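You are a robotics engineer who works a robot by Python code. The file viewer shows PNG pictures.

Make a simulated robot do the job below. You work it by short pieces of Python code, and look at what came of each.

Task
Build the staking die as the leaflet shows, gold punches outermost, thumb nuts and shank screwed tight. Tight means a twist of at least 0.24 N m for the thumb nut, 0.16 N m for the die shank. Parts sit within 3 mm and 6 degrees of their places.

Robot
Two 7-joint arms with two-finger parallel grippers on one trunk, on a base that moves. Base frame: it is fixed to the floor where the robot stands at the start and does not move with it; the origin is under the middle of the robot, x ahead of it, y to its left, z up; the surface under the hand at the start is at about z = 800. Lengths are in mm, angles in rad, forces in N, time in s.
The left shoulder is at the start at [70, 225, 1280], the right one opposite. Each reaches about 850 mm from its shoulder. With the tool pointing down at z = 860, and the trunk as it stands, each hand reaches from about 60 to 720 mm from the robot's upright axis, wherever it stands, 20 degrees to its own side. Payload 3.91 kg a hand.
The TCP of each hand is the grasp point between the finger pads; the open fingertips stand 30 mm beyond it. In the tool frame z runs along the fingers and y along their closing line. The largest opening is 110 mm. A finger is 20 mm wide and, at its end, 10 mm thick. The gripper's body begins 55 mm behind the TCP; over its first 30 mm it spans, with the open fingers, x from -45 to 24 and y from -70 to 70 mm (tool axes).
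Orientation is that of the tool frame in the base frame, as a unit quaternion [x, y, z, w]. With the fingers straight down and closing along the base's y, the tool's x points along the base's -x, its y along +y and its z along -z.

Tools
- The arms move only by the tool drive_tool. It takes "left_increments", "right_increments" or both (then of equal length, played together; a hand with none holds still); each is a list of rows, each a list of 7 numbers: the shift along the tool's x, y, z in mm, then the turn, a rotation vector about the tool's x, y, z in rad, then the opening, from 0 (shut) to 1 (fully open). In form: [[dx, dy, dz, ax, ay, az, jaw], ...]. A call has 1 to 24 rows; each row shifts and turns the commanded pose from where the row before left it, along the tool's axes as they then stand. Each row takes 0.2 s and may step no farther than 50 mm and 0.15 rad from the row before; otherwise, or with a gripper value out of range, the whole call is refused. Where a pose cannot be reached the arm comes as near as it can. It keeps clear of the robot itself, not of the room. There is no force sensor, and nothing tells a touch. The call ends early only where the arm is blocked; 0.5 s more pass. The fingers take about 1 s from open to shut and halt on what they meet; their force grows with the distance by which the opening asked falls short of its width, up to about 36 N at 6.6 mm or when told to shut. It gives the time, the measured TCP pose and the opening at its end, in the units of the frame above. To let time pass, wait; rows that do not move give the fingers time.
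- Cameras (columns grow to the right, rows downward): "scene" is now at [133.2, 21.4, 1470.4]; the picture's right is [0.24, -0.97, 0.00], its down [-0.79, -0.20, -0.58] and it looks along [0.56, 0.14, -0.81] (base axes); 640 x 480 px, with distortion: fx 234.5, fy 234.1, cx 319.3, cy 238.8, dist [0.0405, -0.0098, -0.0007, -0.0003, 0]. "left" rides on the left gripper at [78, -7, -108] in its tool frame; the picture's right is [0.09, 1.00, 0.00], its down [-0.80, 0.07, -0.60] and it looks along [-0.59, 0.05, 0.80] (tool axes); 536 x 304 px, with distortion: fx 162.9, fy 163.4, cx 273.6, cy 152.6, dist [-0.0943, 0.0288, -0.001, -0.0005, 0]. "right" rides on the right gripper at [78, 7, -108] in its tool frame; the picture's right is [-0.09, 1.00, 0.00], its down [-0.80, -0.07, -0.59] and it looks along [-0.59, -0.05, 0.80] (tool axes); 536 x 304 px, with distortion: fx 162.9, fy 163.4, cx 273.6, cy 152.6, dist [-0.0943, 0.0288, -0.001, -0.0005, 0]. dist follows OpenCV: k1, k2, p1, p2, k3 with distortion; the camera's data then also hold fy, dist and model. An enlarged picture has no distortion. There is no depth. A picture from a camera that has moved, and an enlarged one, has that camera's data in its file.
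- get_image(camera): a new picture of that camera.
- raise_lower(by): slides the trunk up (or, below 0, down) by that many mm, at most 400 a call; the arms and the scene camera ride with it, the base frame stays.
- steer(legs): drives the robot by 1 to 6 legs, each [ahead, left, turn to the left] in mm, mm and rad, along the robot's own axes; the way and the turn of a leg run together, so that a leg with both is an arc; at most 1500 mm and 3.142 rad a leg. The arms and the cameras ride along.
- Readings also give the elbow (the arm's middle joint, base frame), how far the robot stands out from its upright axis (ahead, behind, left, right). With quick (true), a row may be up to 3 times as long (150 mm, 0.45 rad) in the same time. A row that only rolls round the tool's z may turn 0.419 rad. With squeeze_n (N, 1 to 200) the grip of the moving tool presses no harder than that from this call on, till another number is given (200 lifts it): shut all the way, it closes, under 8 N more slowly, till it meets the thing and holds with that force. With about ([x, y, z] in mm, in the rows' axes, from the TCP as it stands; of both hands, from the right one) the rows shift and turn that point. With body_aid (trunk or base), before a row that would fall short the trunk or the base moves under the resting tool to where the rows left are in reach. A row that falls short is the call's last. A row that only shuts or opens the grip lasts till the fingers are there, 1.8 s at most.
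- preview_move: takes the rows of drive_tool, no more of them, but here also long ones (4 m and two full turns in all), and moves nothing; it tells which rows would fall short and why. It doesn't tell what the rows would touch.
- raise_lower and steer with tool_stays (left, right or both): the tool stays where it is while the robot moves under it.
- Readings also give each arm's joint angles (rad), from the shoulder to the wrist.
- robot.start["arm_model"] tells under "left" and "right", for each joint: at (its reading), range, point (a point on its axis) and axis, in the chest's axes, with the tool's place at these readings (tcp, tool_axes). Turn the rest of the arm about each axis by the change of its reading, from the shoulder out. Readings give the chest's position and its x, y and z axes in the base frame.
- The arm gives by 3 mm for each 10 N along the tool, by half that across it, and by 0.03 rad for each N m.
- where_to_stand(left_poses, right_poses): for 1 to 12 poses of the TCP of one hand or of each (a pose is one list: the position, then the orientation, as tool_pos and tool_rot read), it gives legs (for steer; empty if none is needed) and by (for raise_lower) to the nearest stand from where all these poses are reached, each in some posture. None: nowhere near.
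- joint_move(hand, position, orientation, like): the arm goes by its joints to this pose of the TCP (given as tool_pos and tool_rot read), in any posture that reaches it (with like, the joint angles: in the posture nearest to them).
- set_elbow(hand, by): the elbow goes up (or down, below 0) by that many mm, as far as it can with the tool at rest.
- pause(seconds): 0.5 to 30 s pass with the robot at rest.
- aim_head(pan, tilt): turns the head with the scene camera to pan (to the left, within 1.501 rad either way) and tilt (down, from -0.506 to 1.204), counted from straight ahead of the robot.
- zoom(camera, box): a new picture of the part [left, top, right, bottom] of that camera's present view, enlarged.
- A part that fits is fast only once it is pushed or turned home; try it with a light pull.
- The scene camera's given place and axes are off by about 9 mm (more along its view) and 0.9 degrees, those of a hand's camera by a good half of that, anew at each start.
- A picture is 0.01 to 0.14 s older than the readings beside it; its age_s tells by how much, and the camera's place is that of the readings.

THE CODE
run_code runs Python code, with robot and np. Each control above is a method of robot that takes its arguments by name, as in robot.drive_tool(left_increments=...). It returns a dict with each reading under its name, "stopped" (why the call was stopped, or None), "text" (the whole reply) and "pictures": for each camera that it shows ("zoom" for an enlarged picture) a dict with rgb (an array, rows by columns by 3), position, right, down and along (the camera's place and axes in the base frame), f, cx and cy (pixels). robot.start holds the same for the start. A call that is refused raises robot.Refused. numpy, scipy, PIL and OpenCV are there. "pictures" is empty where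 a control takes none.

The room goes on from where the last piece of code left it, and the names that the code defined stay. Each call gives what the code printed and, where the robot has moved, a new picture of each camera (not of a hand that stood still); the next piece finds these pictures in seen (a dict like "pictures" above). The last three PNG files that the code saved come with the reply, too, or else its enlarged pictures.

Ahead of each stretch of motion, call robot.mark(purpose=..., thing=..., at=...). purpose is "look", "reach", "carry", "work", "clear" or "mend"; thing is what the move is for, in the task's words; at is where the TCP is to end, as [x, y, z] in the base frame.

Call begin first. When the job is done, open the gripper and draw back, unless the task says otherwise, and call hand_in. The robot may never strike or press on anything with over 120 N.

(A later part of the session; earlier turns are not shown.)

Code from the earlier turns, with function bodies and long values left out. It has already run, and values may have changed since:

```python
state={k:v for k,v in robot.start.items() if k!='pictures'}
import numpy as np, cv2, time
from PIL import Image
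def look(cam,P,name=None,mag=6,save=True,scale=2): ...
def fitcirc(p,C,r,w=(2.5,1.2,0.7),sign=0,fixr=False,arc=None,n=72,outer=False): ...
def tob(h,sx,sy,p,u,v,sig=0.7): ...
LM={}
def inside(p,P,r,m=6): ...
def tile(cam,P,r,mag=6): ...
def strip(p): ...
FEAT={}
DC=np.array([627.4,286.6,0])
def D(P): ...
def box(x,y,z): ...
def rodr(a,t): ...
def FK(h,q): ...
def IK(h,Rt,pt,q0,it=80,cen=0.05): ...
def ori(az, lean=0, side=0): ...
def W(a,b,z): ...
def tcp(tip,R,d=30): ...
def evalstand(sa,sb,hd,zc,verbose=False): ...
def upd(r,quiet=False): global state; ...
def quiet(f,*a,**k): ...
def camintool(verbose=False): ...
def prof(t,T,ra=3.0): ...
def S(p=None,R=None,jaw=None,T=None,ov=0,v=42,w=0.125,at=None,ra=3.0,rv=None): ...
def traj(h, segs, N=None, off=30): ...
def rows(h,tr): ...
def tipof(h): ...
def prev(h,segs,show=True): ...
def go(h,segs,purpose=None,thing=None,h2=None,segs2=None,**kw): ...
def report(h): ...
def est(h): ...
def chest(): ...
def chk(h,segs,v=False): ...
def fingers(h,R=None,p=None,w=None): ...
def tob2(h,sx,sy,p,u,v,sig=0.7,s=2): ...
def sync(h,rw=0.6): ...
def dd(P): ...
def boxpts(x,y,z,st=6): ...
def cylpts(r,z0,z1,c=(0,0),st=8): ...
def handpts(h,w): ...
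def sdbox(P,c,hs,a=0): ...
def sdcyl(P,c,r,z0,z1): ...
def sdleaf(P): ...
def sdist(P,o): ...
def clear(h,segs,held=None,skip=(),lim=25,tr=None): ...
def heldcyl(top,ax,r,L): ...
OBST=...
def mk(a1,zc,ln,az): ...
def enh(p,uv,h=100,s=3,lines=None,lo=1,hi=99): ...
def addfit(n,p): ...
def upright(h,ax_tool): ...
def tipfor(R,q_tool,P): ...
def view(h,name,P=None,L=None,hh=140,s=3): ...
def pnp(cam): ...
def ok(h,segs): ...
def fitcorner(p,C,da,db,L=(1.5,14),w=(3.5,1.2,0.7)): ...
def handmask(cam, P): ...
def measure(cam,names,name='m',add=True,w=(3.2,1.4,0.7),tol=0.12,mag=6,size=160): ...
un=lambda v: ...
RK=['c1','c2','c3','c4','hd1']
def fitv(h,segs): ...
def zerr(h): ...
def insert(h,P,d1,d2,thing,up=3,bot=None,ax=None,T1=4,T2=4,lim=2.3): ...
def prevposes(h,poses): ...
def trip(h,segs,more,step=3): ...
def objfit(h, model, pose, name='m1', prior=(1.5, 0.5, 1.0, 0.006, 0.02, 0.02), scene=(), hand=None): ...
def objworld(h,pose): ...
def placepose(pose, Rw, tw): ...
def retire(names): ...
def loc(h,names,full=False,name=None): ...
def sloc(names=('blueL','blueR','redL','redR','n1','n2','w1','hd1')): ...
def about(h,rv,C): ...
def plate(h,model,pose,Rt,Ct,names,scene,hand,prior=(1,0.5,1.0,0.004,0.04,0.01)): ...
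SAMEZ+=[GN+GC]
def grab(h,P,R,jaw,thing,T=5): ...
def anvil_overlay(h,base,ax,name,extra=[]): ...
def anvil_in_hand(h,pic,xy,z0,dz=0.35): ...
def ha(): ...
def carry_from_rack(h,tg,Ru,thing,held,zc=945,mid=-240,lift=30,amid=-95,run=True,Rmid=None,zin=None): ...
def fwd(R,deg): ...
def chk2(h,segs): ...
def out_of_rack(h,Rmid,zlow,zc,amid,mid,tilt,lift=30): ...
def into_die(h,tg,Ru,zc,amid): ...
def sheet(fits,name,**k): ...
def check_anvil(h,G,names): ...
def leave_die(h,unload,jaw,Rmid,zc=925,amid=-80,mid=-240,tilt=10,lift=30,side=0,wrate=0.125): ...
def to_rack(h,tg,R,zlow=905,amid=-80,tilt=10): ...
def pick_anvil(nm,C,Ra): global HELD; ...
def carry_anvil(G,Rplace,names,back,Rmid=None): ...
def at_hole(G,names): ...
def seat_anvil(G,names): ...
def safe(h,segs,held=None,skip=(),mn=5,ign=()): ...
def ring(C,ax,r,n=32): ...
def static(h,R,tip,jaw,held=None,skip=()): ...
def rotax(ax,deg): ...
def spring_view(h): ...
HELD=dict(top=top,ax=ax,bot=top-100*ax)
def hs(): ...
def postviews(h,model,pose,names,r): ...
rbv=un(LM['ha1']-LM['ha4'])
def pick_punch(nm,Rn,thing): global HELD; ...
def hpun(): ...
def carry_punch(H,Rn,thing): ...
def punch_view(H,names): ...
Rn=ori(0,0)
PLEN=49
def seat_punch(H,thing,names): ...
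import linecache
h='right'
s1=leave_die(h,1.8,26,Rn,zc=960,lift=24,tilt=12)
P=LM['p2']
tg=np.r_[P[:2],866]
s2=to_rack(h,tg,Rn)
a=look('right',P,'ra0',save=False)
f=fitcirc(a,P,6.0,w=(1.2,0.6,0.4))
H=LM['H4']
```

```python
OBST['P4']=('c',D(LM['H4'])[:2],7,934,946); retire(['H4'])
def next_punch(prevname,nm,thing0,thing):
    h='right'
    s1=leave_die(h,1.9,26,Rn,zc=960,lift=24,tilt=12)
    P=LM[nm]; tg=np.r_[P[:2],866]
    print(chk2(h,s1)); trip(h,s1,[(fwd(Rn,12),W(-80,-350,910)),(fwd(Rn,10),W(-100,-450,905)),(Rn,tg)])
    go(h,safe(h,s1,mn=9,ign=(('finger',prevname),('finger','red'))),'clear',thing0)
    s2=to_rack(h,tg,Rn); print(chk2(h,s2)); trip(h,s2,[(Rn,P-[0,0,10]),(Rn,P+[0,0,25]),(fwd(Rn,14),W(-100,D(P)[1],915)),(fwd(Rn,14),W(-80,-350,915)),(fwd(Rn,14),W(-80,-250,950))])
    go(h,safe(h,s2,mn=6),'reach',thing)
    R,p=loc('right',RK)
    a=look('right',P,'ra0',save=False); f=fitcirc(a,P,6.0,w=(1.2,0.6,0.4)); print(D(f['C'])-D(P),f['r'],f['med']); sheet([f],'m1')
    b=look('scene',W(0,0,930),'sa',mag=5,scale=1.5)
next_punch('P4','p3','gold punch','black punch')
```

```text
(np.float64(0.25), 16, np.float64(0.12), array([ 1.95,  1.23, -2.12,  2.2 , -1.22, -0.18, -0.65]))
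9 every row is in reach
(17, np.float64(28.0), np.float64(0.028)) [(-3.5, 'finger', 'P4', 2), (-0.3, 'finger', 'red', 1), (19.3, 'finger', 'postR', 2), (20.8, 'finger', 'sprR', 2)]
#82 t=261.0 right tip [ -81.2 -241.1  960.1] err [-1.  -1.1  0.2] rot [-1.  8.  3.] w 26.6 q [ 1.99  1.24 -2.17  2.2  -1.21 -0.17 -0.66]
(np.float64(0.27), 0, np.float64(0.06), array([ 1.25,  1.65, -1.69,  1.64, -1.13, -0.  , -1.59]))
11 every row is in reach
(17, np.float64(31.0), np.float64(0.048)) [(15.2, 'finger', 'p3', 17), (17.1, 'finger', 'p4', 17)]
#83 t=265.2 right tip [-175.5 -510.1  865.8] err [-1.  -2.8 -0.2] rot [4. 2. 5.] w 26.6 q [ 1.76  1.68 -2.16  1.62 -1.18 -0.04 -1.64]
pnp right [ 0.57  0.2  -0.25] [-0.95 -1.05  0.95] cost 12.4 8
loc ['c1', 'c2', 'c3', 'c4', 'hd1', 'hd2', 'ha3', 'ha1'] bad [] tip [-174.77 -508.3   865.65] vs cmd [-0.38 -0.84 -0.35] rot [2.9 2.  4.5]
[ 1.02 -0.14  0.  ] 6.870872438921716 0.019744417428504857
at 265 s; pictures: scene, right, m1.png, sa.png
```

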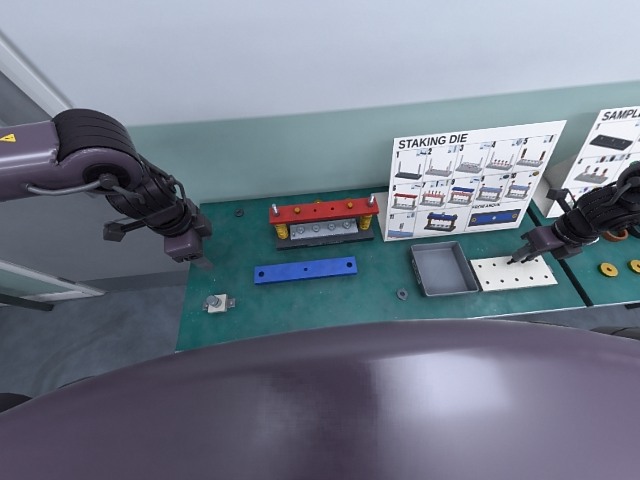

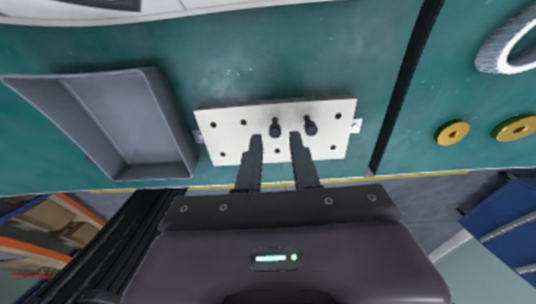

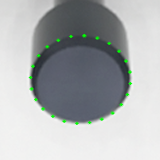

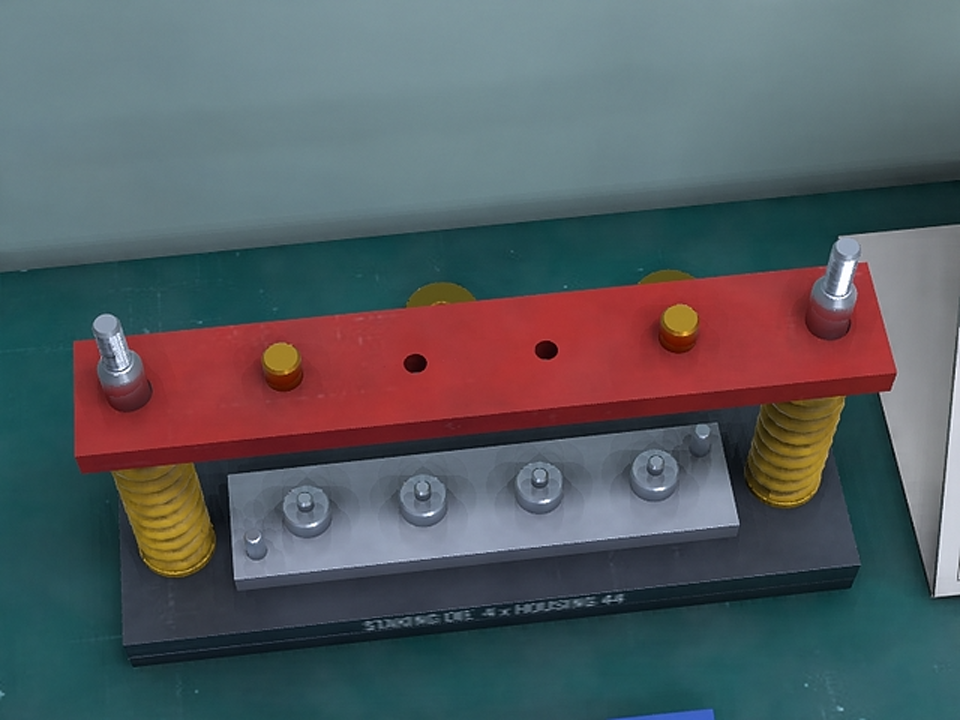

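```python
def headfit(a,top,ax=None):
    f=fitcirc(a,top-[0,0,1.0],7.0,w=(1.2,0.6,0.4)); f['T']=f['C']+[0,0,1.0]; return f
def pick_black(nm,Rn,thing):
    global HELD
    P=LM[nm]; a=look('right',P,'ra0',save=False); f=headfit(a,P); C=f['T']; print('top',D(C)-D(P),round(f['r'],2),round(f['med'],3))
    assert abs(f['r']-7)<0.3 and np.linalg.norm(C-P)<1.3
    hole=LM['hd1']+rbv*40*(5-int(nm[1]))
    sync('right',1.0); grab('right',C-[0,0,10.0],Rn,22,thing)
    R,p=loc('right',RK)
    a=look('right',P-[0,0,10],'ra1',save=False); f=headfit(a,C); C2=f['T']; sheet([f],'m1')
    if abs(f['r']-7)>0.3 or np.linalg.norm(C2-C)>1.2: print('fit doubtful',f['r'],D(C2)-D(C)); C2=C
    ax=un(C2-hole); print('shift',(D(C2)-D(C))[:2],'lean mrad',D(DC+ax*1000)[:2],round(f['r'],2))
    axt=R.T@ax; axt[1]=0; axt=un(axt); top=R.T@(C2-p); print('top in tool',top); top[1]=0
    HELD=dict(top=top,ax=axt,base=top-12*axt,bot=top-PLEN*axt)
    LM['h'+nm]=hole; FEAT['h'+nm]=dict(r=4.35,outer=True); SAMEZ[3].append('h'+nm)
    retire([nm]); OBST.pop(nm); sync('right',0.5)
    assert 11.5<state['right_gripper_width']<14
pick_black('p3',Rn,'black punch')
H=LM['H2']; carry_punch(H,Rn,'black punch')
punch_view(H,['H3','HcBR','HcBL','HcFL','HcFR','blueL','blueC','blueR','w1','n2','n1'])
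```

```text
top [ 0.45 -0.11  0.  ] 6.91 0.022
#84 t=267.3 right tip [-174.2 -507.4  842.6] err [-0.1  0.   1.1] rot [ 3.  8. -1.] w 12.5 q [ 1.71  1.63 -2.21  1.59 -1.09 -0.02 -1.61]
pnp right [ 0.88 -0.35 -0.87] [-2.34 -1.77  1.19] cost 12.9 9
loc ['c1', 'c2', 'c3', 'c4', 'hd1', 'hd2', 'ha4', 'ha3', 'ha1'] bad [] tip [-173.41 -507.35  842.63] vs cmd [0.52 0.22 1.11] rot [ 0.4  7.  -1.3]
shift [-0.01  0.28] lean mrad [2.71 7.37] 6.91
top in tool [-0.6  -0.07 21.11]
(np.float64(0.17), 19, np.float64(0.09), array([ 1.49,  1.31, -1.65,  2.18, -1.3 , -0.29, -0.74]))
11 every row is in reach
(20, np.float64(29.9), np.float64(0.061)) [(14.4, 'finger', 'p4', 1)]
#85 t=271.8 right tip [ -79.1 -248.2  954.2] err [ 0.8  1.8 -0.8] rot [ 2. -1. -4.] w 12.5 q [ 1.77  1.31 -1.96  2.2  -1.22 -0.26 -0.72]
(np.float64(0.18), 3, np.float64(0.12), array([ 1.95,  0.12, -2.14,  1.53, -1.07,  0.4 , -0.18]))
(18, np.float64(29.9), np.float64(0.038)) [(7.0, 'held', 'red', 18)]
#86 t=276.3 right tip [ -1.2  23.1 979.8] err [-0.6 -0.6 -1.3] rot [-6. -1. -1.] w 12.5 q [ 1.88  0.18 -2.01  1.53 -1.2   0.32 -0.23]
pnp right [ 0.38 -0.92  0.53] [1.94 0.29 0.18] cost 14.4 7
loc ['H3', 'HcBL', 'blueL', 'blueR', 'w1', 'n2', 'n1'] bad ['HcBR', 'HcFL', 'HcFR'] tip [ -0.39  23.58 978.59] vs cmd [ 0.22 -0.25 -2.52] rot [-4.4 -1.8  0.5]
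end vs hole [ 0.26 -0.43  4.48] [ -1.12   4.63 999.99]
at 276 s; pictures: scene, right, m1.png, f.png
```

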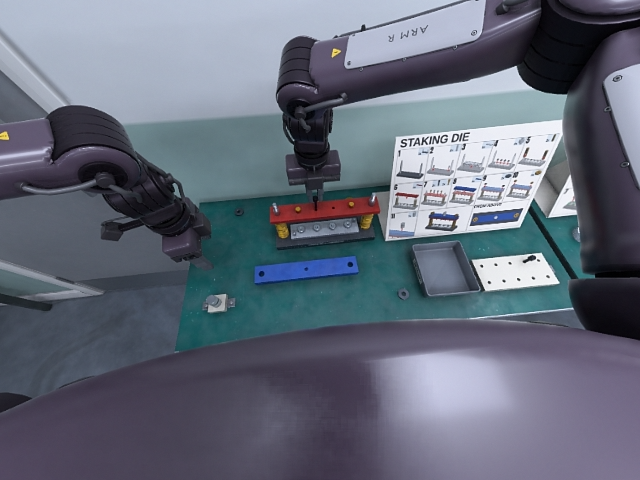

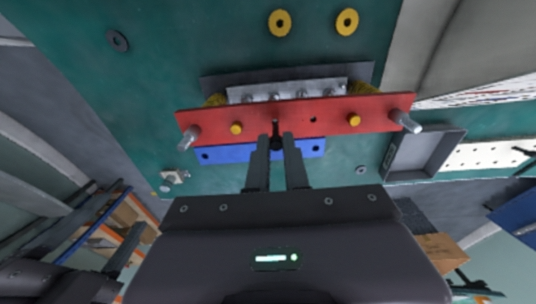

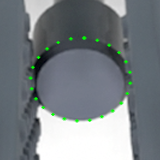

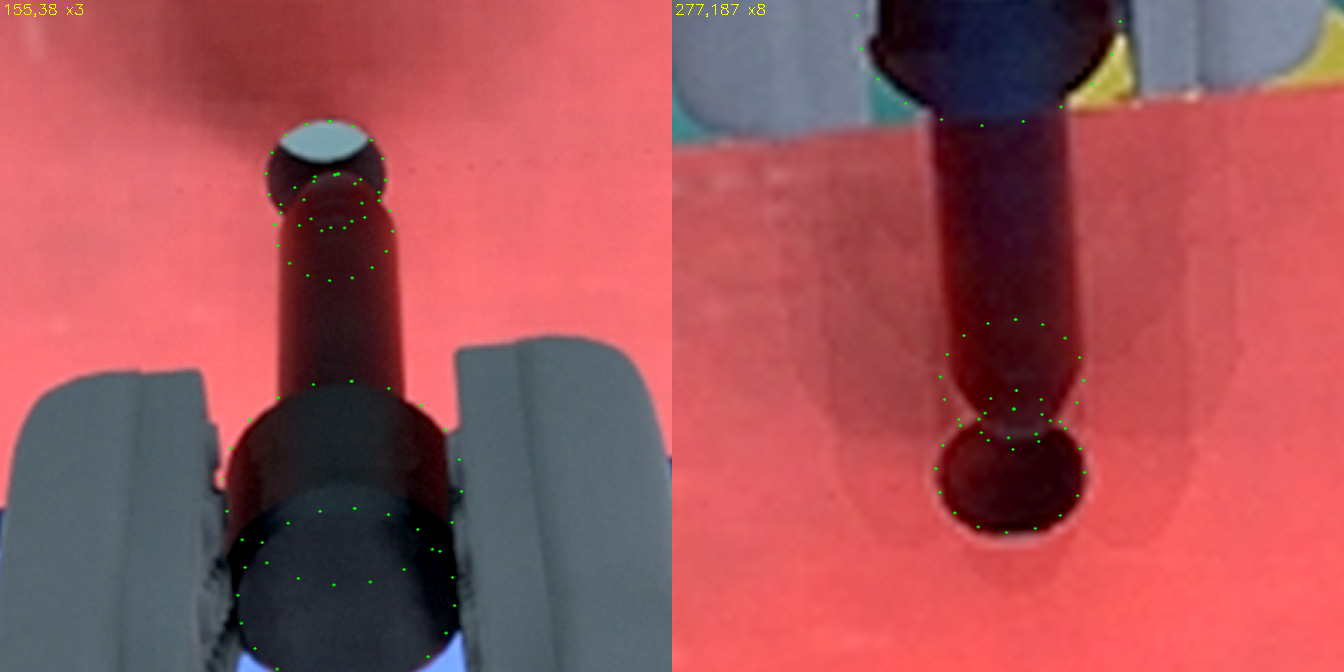

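```python
seat_punch(H,'black punch',['H3','HcBL','HcBR','blueL','blueR','n1','n2','w1'])
```

```text
#87 t=278.0 right tip [ -0.3  23.4 962.3] err [ 0.4 -0.6  0.2] rot [2. 4. 0.] w 12.5 q [ 1.85  0.18 -2.03  1.51 -1.18  0.3  -0.24]
zerr 0.14
#88 t=279.3 right tip [ -0.2  22.9 937.3] err [ 0.4 -0.9  2.2] rot [ 2. -2.  0.] w 12.5 q [ 1.8   0.17 -2.05  1.5  -1.14  0.25 -0.24]
zerr 2.06
pnp right [ 0.54  0.34 -0.43] [1.04 1.66 2.43] cost 32.8 7
loc ['H3', 'HcBL', 'HcBR', 'blueL', 'blueR', 'n1', 'n2'] bad [] tip [ -0.02  23.92 936.73] vs cmd [0.59 0.09 1.62] rot [3.4 0.  1.9]
head base vs hole [ 0.59  0.1  -0.38] slip [-0.2   0.05]
at 279 s; pictures: scene, right, f.png
```

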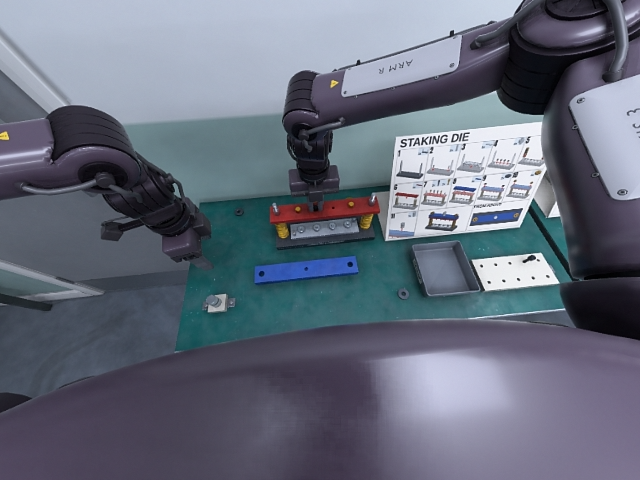

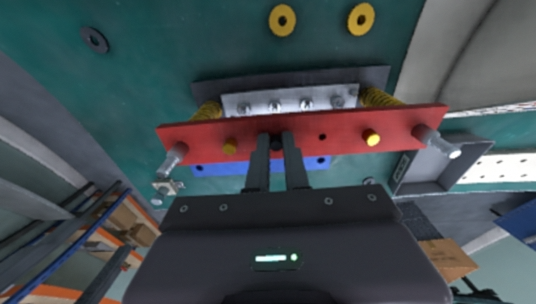

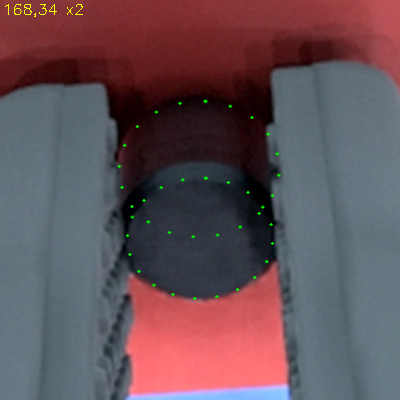

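```python
OBST['P2']=('c',D(LM['H2'])[:2],7,934,946); retire(['H2'])
next_punch('P2','p4','black punch','black punch')
```

```text
(np.float64(0.25), 19, np.float64(0.13), array([ 1.94,  1.23, -2.12,  2.19, -1.21, -0.18, -0.66]))
10 every row is in reach
(20, np.float64(29.3), np.float64(0.02)) [(-3.5, 'finger', 'P2', 2), (1.5, 'finger', 'red', 1), (15.0, 'finger', 'P1', 2)]
#89 t=284.8 right tip [ -79.6 -240.6  960.8] err [ 0.4 -0.8  0.8] rot [ 7. -1. -4.] w 26.3 q [ 2.02  1.23 -2.2   2.21 -1.19 -0.17 -0.65]
(np.float64(0.27), 0, np.float64(0.07), array([ 1.24,  1.64, -1.67,  1.5 , -1.14,  0.05, -1.7 ]))
11 every row is in reach
(18, np.float64(32.0), np.float64(0.048)) [(15.2, 'finger', 'p4', 18)]
#90 t=289.4 right tip [-172.7 -546.5  865.6] err [ 1.8  0.9 -0.4] rot [ 0. -2.  3.] w 26.3 q [ 1.75  1.67 -2.12  1.5  -1.2   0.01 -1.74]
pnp right [-0.95 -0.01  1.5 ] [2.14 1.53 1.63] cost 13.2 7
loc ['c1', 'c2', 'c4', 'hd1', 'ha4', 'ha2', 'ha1'] bad [] tip [-173.42 -546.65  865.25] vs cmd [ 1.17  0.76 -0.75] rot [ 1.3 -2.5  1.3]
[ 0.12 -0.27  0.  ] 6.0618160058159685 0.04224026370532519
at 289 s; pictures: scene, right, m1.png, sa.png
```

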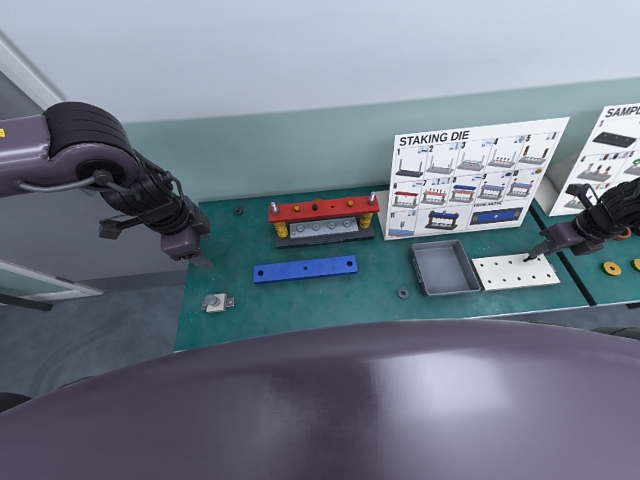

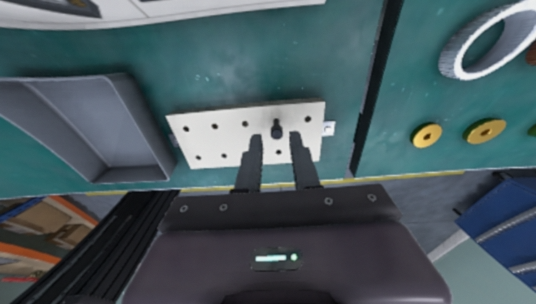

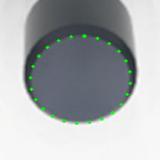

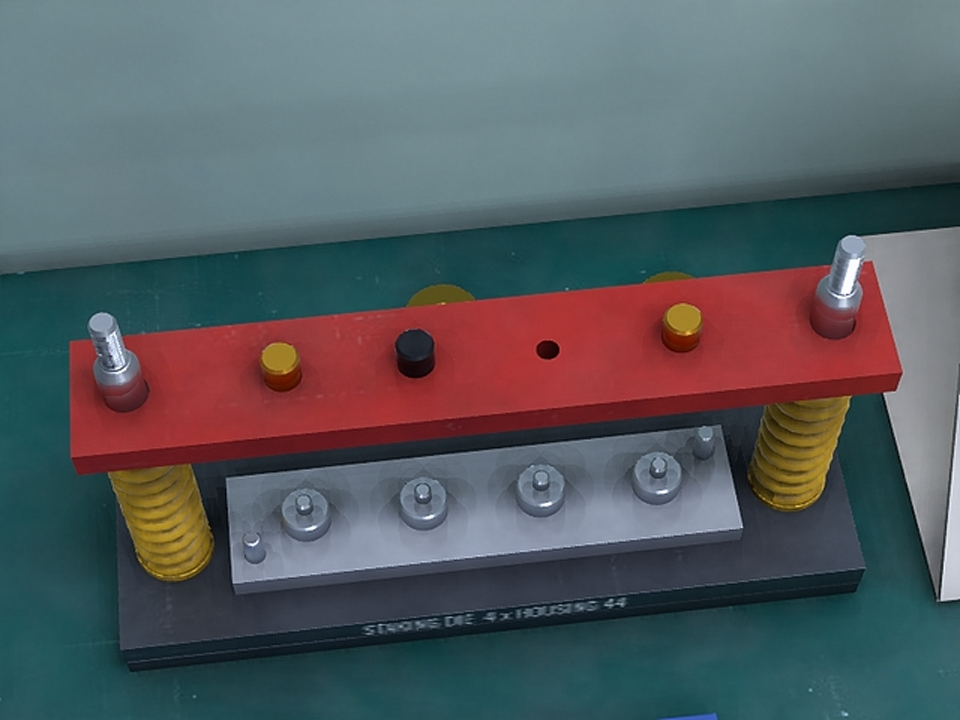

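```python
def headfit(a,top,ax=None):
    f=fitcirc(a,top,6.0,w=(1.2,0.6,0.4)); f['T']=f['C']
    if abs(f['r']-6)<0.25: f['r']+=1; return f
    f=fitcirc(a,top-[0,0,1.0],7.0,w=(1.2,0.6,0.4)); f['T']=f['C']+[0,0,1.0]; return f
pick_black('p4',Rn,'black punch')
H=LM['H3']; carry_punch(H,Rn,'black punch')
punch_view(H,['HcBR','HcBL','HcFL','HcFR','blueL','blueC','blueR','w1','w2','n2','n1','ptL','ptR'])
```

```text
top [ 0.12 -0.28  0.  ] 7.06 0.039
#91 t=291.8 right tip [-175.2 -547.9  841.1] err [-0.6 -0.4 -0.4] rot [4. 4. 3.] w 12.2 q [ 1.69  1.63 -2.17  1.46 -1.1   0.04 -1.73]
pnp right [ 0.43 -0.29  0.1 ] [-0.37 -1.27  0.63] cost 15.6 9
loc ['c1', 'c2', 'c3', 'c4', 'hd1', 'hd2', 'ha4', 'ha2', 'ha1'] bad [] tip [-176.05 -547.83  841.27] vs cmd [-1.58 -0.15 -0.25] rot [4.1 1.7 1.1]
shift [ 0.55 -0.19] lean mrad [11.63 -9.94] 7.03
top in tool [ 2.12 -0.   19.75]
(np.float64(0.15), 20, np.float64(0.08), array([ 1.48,  1.33, -1.61,  2.2 , -1.31, -0.29, -0.74]))
11 every row is in reach
(21, np.float64(31.3), np.float64(0.064)) []
#92 t=297.1 right tip [ -78.2 -250.   954.2] err [ 1.9  0.1 -0.7] rot [-2.  5. -0.] w 12.2 q [ 1.82  1.31 -1.99  2.21 -1.23 -0.25 -0.72]
(np.float64(0.19), 3, np.float64(0.13), array([ 1.98,  0.28, -2.15,  1.65, -1.09,  0.34, -0.23]))
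(16, np.float64(30.5), np.float64(0.038)) [(6.9, 'held', 'red', 16)]
#93 t=301.1 right tip [ -1.2 -25.  978.9] err [ 1.9 -0.8 -0.7] rot [-1.  0. -1.] w 12.2 q [ 1.89  0.34 -2.01  1.64 -1.21  0.26 -0.28]
Traceback (most recent call last):
  File "code117", line 7, in <module>
    punch_view(H,['HcBR','HcBL','HcFL','HcFR','blueL','blueC','blueR','w1','w2','n2','n1','ptL','ptR'])
    ~~~~~~~~~~^^^^^^^^^^^^^^^^^^^^^^^^^^^^^^^^^^^^^^^^^^^^^^^^^^^^^^^^^^^^^^^^^^^^^^^^^^^^^^^^^^^^^^^^^
  File "code104", line 31, in punch_view
    R,p=loc('right',names); quiet(sloc,('blueL','blueR','blueC','w1','w2','hd2','c1'))
        ~~~^^^^^^^^^^^^^^^
  File "code60", line 3, in loc
    F=quiet(measure,h,names,None)
  File "code21", line 4, in quiet
    with contextlib.redirect_stdout(io.StringIO()): return f(*a,**k)
                                                           ~^^^^^^^^
KeyError: 'ptL'
at 301 s; pictures: scene, right, m1.png
```

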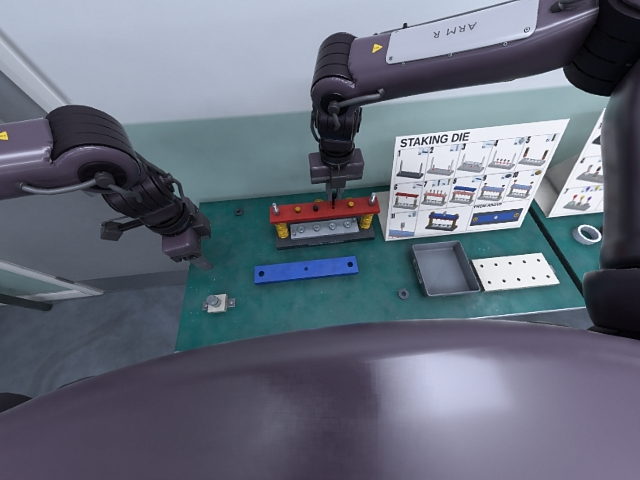

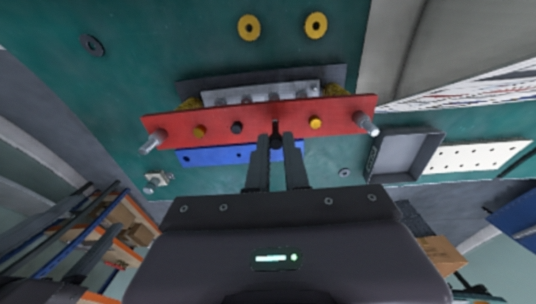

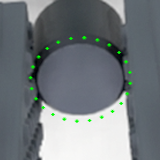

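```python
punch_view(H,['HcBR','HcBL','HcFL','HcFR','blueL','blueC','w1','w2','n2','n1'])
```

```text
pnp right [1.6  0.11 0.1 ] [1.24 3.59 0.74] cost 30.1 8
loc ['HcBR', 'HcBL', 'blueL', 'blueC', 'w1', 'w2', 'n2', 'n1'] bad ['HcFL', 'HcFR'] tip [ -0.62 -24.39 978.18] vs cmd [ 2.48 -0.24 -1.4 ] rot [-2.3  1.8 -2.5]
end vs hole [ 2.4  -0.32  5.6 ] [   2.11    1.97 1000.  ]
at 301 s; pictures: f.png
```

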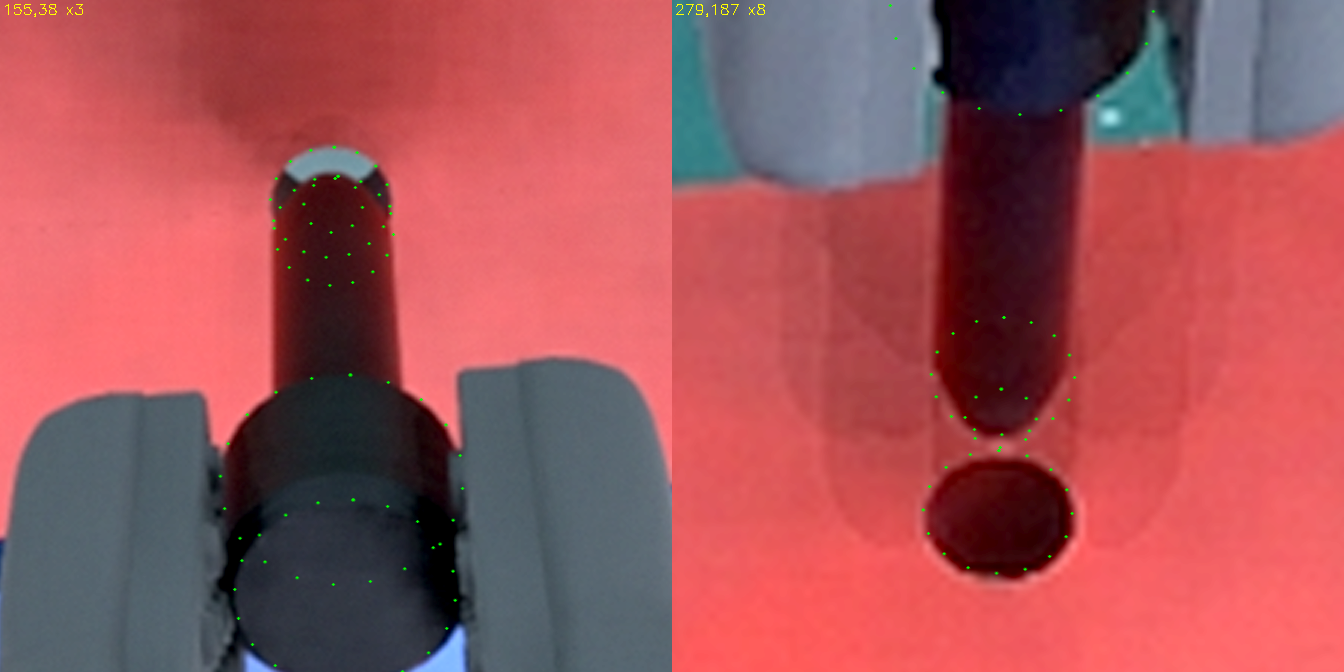

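```python
seat_punch(H,'black punch',['HcBL','HcBR','blueL','blueC','blueR','n1','n2','w1','w2'])
```

```text
#94 t=302.8 right tip [ -3.9 -24.2 961.6] err [-0.6 -0.   1. ] rot [-3.  4.  1.] w 12.2 q [ 1.85  0.33 -2.03  1.63 -1.19  0.23 -0.29]
zerr 0.05
#95 t=304.2 right tip [ -3.  -25.5 935.1] err [ 0.1 -1.2  1.5] rot [-3. -2. -1.] w 12.2 q [ 1.8   0.32 -2.05  1.61 -1.16  0.19 -0.29]
zerr 1.22
pnp right [0.7  0.41 1.05] [ 3.32 -1.85  1.95] cost 9.0 6
loc ['HcBL', 'HcBR', 'blueL', 'blueC', 'n1', 'n2'] bad ['w2'] tip [ -2.97 -24.74 935.39] vs cmd [ 0.14 -0.6   1.81] rot [ 0.4 -1.3 -0.4]
head base vs hole [ 0.14 -0.6  -0.19] slip [-0.01  0.09]
at 304 s; pictures: scene, right, f.png
```

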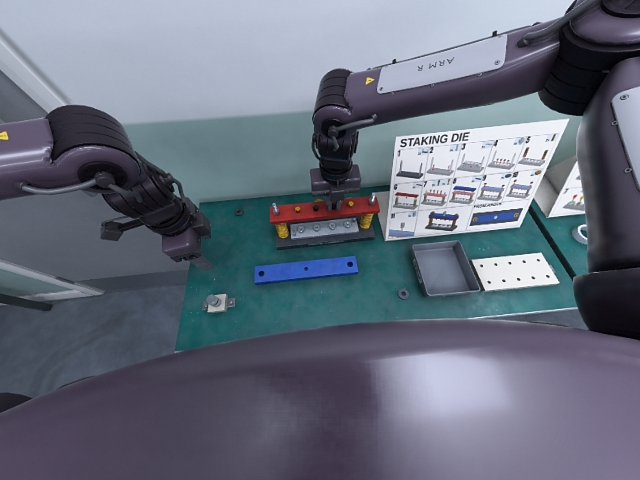

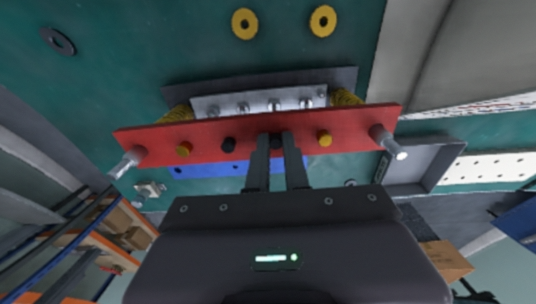

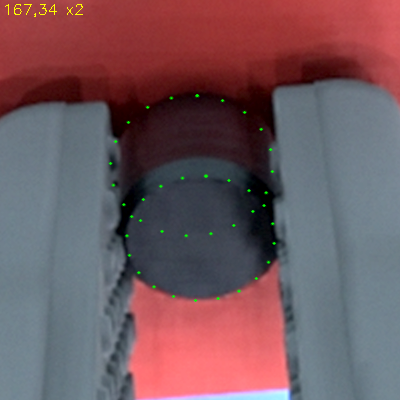

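```python
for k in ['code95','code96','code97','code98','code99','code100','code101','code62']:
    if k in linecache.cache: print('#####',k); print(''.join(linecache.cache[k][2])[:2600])
r=robot.zoom(camera='scene',box=[440,165,540,240]); Image.fromarray(r['pictures']['zoom']['rgb']).resize((1280,960),Image.LANCZOS).save('z1.png')
r=robot.zoom(camera='scene',box=[382,170,482,245]); Image.fromarray(r['pictures']['zoom']['rgb']).resize((1280,960),Image.LANCZOS).save('z2.png')
```

```text
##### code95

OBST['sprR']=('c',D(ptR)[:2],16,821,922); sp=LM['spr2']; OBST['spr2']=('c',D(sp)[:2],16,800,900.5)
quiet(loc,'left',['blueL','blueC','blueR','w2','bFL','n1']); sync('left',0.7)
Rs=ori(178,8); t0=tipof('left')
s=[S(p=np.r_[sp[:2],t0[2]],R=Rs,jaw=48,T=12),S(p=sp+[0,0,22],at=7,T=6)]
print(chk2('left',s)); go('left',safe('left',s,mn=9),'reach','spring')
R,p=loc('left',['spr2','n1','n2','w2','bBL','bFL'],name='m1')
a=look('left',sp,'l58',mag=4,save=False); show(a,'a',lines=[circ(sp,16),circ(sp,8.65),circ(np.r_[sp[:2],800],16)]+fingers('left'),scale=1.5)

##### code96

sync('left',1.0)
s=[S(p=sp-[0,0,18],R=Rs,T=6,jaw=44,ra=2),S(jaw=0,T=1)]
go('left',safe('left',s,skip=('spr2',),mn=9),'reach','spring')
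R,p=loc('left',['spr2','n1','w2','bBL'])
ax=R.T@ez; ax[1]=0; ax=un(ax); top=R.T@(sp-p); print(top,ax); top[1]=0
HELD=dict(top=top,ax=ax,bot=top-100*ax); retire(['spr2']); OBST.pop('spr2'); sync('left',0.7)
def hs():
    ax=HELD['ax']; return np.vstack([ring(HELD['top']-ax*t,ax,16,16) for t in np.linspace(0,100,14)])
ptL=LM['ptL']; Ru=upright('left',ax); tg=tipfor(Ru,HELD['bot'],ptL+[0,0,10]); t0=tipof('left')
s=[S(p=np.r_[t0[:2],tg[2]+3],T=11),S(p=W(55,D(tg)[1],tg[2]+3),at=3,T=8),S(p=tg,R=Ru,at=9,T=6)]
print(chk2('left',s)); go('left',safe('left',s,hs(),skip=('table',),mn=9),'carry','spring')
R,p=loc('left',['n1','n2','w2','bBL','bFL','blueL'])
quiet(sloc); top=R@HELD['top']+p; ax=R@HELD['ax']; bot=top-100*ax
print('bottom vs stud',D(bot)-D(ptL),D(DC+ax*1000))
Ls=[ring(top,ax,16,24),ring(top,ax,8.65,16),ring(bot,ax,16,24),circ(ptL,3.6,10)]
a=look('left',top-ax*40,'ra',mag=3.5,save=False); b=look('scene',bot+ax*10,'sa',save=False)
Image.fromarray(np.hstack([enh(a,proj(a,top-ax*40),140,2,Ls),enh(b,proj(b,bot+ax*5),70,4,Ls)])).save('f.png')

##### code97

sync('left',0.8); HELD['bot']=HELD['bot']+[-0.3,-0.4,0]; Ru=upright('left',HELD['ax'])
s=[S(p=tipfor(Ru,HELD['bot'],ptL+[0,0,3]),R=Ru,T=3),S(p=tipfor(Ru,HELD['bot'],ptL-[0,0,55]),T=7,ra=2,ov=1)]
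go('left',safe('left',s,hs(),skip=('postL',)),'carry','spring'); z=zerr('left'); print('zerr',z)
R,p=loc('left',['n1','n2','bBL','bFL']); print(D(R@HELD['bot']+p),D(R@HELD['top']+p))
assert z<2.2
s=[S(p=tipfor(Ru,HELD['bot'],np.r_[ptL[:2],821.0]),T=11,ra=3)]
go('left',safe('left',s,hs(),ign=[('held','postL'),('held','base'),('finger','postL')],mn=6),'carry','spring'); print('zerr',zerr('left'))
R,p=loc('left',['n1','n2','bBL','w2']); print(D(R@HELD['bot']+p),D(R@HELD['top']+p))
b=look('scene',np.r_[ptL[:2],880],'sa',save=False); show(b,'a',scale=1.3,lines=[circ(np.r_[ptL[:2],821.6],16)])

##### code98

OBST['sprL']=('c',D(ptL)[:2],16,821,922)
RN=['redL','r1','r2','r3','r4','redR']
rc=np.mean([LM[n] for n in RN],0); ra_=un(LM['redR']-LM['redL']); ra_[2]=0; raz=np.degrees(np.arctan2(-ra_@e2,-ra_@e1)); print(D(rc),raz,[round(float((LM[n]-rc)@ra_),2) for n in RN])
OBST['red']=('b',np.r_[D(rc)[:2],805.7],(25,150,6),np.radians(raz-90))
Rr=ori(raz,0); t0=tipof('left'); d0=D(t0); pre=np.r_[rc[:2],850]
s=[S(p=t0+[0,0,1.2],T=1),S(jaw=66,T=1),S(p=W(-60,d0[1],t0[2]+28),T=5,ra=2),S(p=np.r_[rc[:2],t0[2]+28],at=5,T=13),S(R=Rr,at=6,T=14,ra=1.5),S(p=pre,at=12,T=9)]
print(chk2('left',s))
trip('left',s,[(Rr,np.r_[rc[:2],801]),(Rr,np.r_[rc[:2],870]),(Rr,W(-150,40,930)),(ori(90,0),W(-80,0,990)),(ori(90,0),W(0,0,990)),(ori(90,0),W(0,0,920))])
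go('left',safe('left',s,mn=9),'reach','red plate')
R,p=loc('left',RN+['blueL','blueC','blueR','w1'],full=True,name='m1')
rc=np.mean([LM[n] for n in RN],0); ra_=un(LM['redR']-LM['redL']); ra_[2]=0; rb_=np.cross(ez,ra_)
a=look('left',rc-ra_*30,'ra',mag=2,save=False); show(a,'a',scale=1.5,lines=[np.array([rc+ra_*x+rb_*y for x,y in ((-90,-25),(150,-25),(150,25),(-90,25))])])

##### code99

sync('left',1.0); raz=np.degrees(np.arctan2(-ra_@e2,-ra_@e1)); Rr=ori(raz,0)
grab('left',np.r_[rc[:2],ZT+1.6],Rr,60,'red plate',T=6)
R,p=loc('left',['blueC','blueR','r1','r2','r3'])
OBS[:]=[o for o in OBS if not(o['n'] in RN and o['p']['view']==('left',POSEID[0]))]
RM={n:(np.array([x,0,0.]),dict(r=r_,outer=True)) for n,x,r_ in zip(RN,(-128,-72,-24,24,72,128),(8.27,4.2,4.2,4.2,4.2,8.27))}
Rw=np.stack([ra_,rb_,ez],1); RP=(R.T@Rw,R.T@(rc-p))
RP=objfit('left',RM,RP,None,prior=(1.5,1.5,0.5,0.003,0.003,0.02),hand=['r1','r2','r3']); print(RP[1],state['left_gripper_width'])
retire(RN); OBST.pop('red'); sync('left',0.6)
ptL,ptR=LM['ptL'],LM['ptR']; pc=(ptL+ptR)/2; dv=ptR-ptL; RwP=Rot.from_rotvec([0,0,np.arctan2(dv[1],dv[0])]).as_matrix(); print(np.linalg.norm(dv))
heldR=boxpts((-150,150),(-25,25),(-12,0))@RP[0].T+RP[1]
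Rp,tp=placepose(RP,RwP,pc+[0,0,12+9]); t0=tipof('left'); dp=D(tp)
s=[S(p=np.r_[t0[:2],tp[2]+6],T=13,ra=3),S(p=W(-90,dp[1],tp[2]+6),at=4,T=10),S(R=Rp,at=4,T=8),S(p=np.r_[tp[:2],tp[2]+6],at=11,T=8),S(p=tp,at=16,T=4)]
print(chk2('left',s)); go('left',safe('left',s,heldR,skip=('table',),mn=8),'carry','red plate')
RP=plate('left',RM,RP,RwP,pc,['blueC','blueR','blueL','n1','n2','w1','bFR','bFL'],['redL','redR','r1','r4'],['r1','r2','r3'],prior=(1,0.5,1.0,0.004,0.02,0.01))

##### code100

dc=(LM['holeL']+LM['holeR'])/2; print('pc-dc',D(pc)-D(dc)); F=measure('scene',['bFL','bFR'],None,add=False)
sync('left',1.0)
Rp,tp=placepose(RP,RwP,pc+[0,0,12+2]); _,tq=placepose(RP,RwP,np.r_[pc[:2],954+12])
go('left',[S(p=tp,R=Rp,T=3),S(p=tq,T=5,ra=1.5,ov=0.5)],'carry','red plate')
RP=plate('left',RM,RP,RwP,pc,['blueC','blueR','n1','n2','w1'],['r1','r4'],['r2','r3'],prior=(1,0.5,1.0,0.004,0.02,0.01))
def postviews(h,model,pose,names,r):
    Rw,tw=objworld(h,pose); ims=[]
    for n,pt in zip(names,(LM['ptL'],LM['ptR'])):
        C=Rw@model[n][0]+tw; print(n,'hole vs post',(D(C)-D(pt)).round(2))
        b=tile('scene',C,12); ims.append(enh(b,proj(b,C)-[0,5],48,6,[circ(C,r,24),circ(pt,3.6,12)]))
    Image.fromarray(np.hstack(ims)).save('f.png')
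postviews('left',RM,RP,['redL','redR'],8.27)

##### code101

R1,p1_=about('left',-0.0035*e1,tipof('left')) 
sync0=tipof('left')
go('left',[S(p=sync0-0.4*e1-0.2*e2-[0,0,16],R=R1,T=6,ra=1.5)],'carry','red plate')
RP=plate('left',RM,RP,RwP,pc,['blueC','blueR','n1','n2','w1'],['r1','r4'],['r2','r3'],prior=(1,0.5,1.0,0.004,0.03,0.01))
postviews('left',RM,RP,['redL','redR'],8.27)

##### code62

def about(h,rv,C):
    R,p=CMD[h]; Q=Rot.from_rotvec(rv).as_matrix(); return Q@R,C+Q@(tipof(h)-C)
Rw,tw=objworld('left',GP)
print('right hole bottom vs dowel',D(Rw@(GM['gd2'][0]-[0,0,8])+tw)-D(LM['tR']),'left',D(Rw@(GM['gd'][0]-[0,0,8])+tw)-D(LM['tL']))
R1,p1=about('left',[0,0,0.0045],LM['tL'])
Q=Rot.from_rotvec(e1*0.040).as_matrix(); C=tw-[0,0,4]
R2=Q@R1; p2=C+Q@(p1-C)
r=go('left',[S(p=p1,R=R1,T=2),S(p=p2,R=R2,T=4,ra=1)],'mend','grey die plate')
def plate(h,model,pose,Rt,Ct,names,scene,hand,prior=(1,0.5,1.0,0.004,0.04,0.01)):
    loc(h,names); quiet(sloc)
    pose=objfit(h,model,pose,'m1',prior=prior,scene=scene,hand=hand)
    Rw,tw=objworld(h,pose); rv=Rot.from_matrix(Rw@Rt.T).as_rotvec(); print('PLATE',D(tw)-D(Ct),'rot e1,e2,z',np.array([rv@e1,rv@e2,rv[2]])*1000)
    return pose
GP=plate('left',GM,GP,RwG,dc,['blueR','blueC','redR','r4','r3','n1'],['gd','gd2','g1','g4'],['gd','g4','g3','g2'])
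at 304 s; pictures: z1.png, z2.png
```

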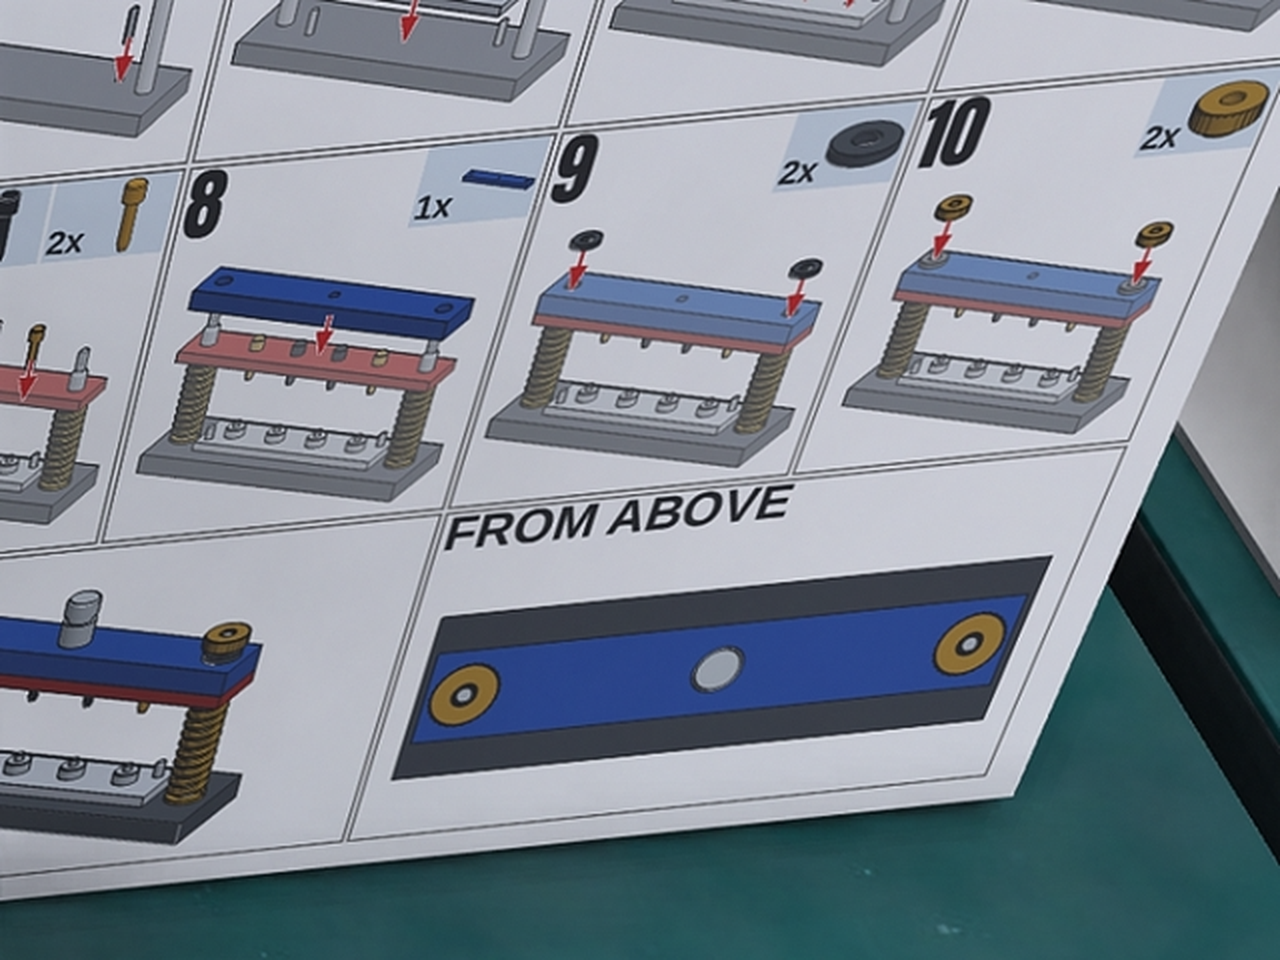

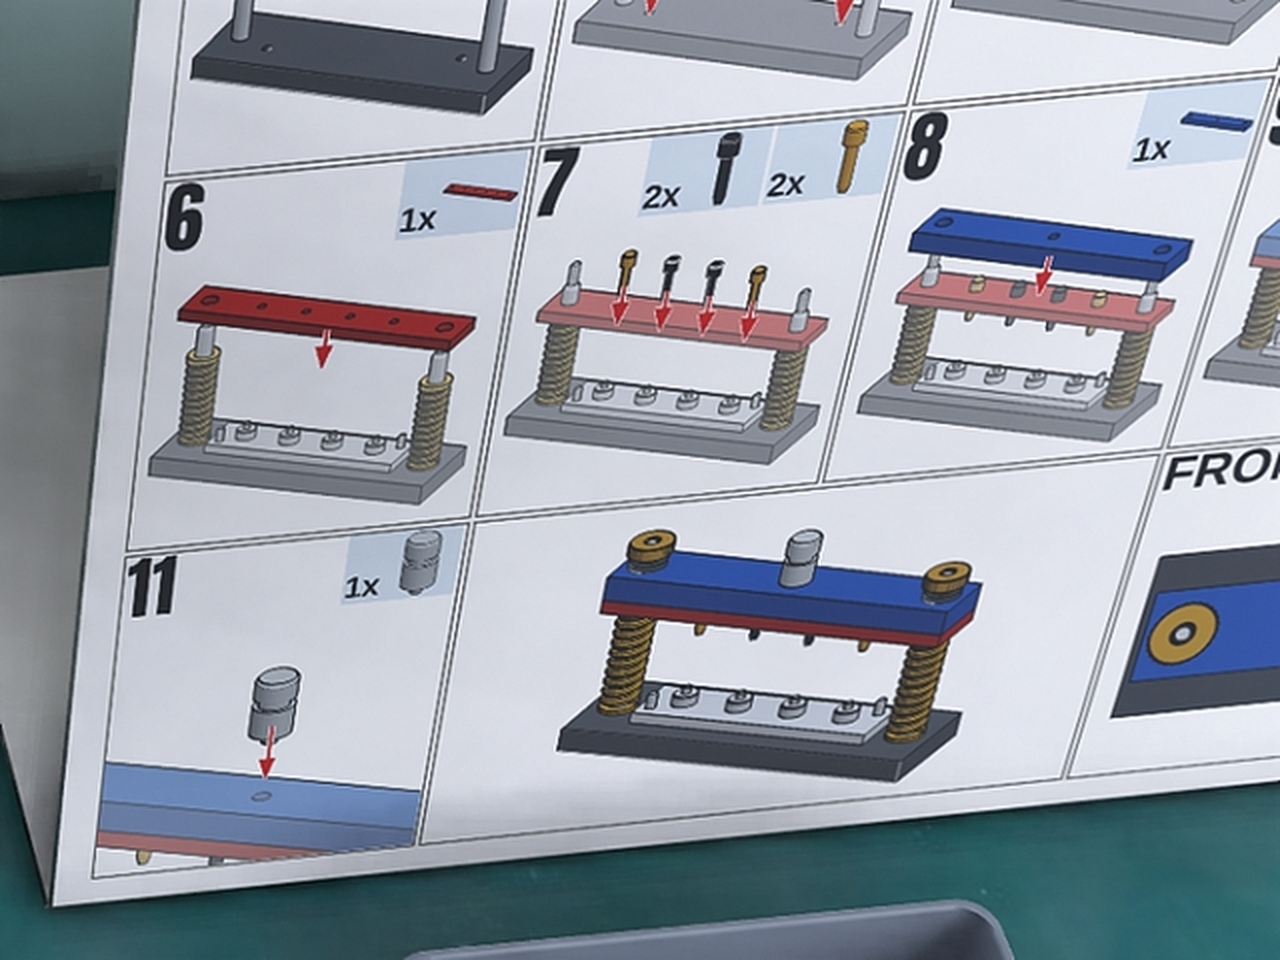

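```python
OBST['P3']=('c',D(LM['H3'])[:2],7,934,946); retire(['H3'])
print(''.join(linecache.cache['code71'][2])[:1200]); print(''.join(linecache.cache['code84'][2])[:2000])
print(D(chest()[1]) if isinstance(chest(),tuple) else chest())
w1=LM['w1']; h='right'
print(state.keys())
for az in (-90,-45,0,45,90):
  for ln in (0,):
    R=ori(az,ln); t0=tipof(h); d0=D(t0)
    s=[S(p=t0+[0,0,1.8],T=1),S(jaw=26,T=1),S(p=t0+[0,0,26],T=3,ra=1),S(p=W(-80,d0[1],t0[2]+26),at=4,T=6),S(p=np.r_[w1[:2],t0[2]+26],at=6,T=13),S(R=R,at=7,T=15,ra=1.5),S(p=w1+[0,0,45],at=14,T=9),S(jaw=44,at=10,T=3)]
    try:
        print(az,chk2(h,s)); trip(h,s,[(R,w1-[0,0,4]),(R,w1+[0,0,100]),(R,W(-120,-150,985)),(R,W(0,-128,985)),(R,W(0,-128,957))])
    except Exception as e: print(az,e)
```

```text
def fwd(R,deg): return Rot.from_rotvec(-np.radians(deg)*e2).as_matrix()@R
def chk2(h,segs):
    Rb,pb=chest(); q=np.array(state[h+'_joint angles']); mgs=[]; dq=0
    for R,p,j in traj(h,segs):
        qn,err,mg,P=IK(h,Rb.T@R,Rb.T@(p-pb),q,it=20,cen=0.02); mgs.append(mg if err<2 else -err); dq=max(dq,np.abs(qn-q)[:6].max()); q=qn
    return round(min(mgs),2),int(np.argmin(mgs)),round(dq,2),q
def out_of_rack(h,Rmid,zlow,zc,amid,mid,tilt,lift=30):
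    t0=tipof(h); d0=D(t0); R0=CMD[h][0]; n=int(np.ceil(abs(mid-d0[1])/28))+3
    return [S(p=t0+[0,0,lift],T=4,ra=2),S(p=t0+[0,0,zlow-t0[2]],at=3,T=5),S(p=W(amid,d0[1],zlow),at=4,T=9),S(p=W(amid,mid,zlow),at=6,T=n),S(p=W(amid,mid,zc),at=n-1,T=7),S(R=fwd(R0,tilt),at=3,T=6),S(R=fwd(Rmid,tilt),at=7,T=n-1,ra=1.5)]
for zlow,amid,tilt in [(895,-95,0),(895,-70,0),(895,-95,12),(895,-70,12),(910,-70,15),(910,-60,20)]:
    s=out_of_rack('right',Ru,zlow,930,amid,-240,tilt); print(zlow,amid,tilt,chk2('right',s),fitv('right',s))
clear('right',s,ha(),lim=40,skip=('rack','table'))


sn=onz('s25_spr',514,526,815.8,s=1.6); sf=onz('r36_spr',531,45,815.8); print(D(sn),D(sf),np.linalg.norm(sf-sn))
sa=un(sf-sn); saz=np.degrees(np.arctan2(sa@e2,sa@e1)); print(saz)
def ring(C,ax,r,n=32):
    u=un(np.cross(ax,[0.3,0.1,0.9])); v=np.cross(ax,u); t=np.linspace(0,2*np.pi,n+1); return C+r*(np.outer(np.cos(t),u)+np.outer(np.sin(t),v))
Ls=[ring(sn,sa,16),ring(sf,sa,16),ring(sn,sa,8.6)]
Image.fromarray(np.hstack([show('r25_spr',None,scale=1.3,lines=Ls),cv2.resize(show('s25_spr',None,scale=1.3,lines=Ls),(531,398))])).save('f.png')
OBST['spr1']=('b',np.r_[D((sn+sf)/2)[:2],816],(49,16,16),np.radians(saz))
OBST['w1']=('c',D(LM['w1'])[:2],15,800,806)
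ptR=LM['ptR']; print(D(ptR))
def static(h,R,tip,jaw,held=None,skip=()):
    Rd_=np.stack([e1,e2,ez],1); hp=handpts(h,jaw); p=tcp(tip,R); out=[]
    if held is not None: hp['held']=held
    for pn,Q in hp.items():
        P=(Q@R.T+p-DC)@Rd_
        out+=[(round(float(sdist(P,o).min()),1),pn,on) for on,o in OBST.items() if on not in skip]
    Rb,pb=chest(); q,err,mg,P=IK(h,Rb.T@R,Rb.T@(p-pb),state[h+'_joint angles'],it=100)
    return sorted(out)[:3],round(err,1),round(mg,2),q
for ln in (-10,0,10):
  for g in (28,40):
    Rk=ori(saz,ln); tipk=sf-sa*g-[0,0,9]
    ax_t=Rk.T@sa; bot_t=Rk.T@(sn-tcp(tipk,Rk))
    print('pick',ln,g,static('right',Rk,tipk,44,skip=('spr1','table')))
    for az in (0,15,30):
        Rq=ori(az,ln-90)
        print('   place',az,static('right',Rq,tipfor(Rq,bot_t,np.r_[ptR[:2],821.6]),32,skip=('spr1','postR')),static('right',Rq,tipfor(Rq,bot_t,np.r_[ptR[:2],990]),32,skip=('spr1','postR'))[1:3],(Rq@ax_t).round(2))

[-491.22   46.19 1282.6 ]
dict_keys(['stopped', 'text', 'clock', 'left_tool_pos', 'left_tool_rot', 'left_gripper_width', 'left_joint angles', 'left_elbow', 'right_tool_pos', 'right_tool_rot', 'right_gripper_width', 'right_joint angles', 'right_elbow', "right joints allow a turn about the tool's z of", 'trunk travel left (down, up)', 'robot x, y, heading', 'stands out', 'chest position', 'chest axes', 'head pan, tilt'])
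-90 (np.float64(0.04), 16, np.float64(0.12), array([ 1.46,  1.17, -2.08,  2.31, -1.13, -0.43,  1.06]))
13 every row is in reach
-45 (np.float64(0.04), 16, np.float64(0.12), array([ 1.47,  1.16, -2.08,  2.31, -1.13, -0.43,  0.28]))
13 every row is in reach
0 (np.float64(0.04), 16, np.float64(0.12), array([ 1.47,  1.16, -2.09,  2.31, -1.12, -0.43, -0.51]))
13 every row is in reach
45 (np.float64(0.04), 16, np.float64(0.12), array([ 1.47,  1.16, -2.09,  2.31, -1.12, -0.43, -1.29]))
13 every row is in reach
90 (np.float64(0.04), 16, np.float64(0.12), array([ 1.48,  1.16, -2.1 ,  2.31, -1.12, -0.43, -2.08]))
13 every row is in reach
at 304 s; pictures: scene
```

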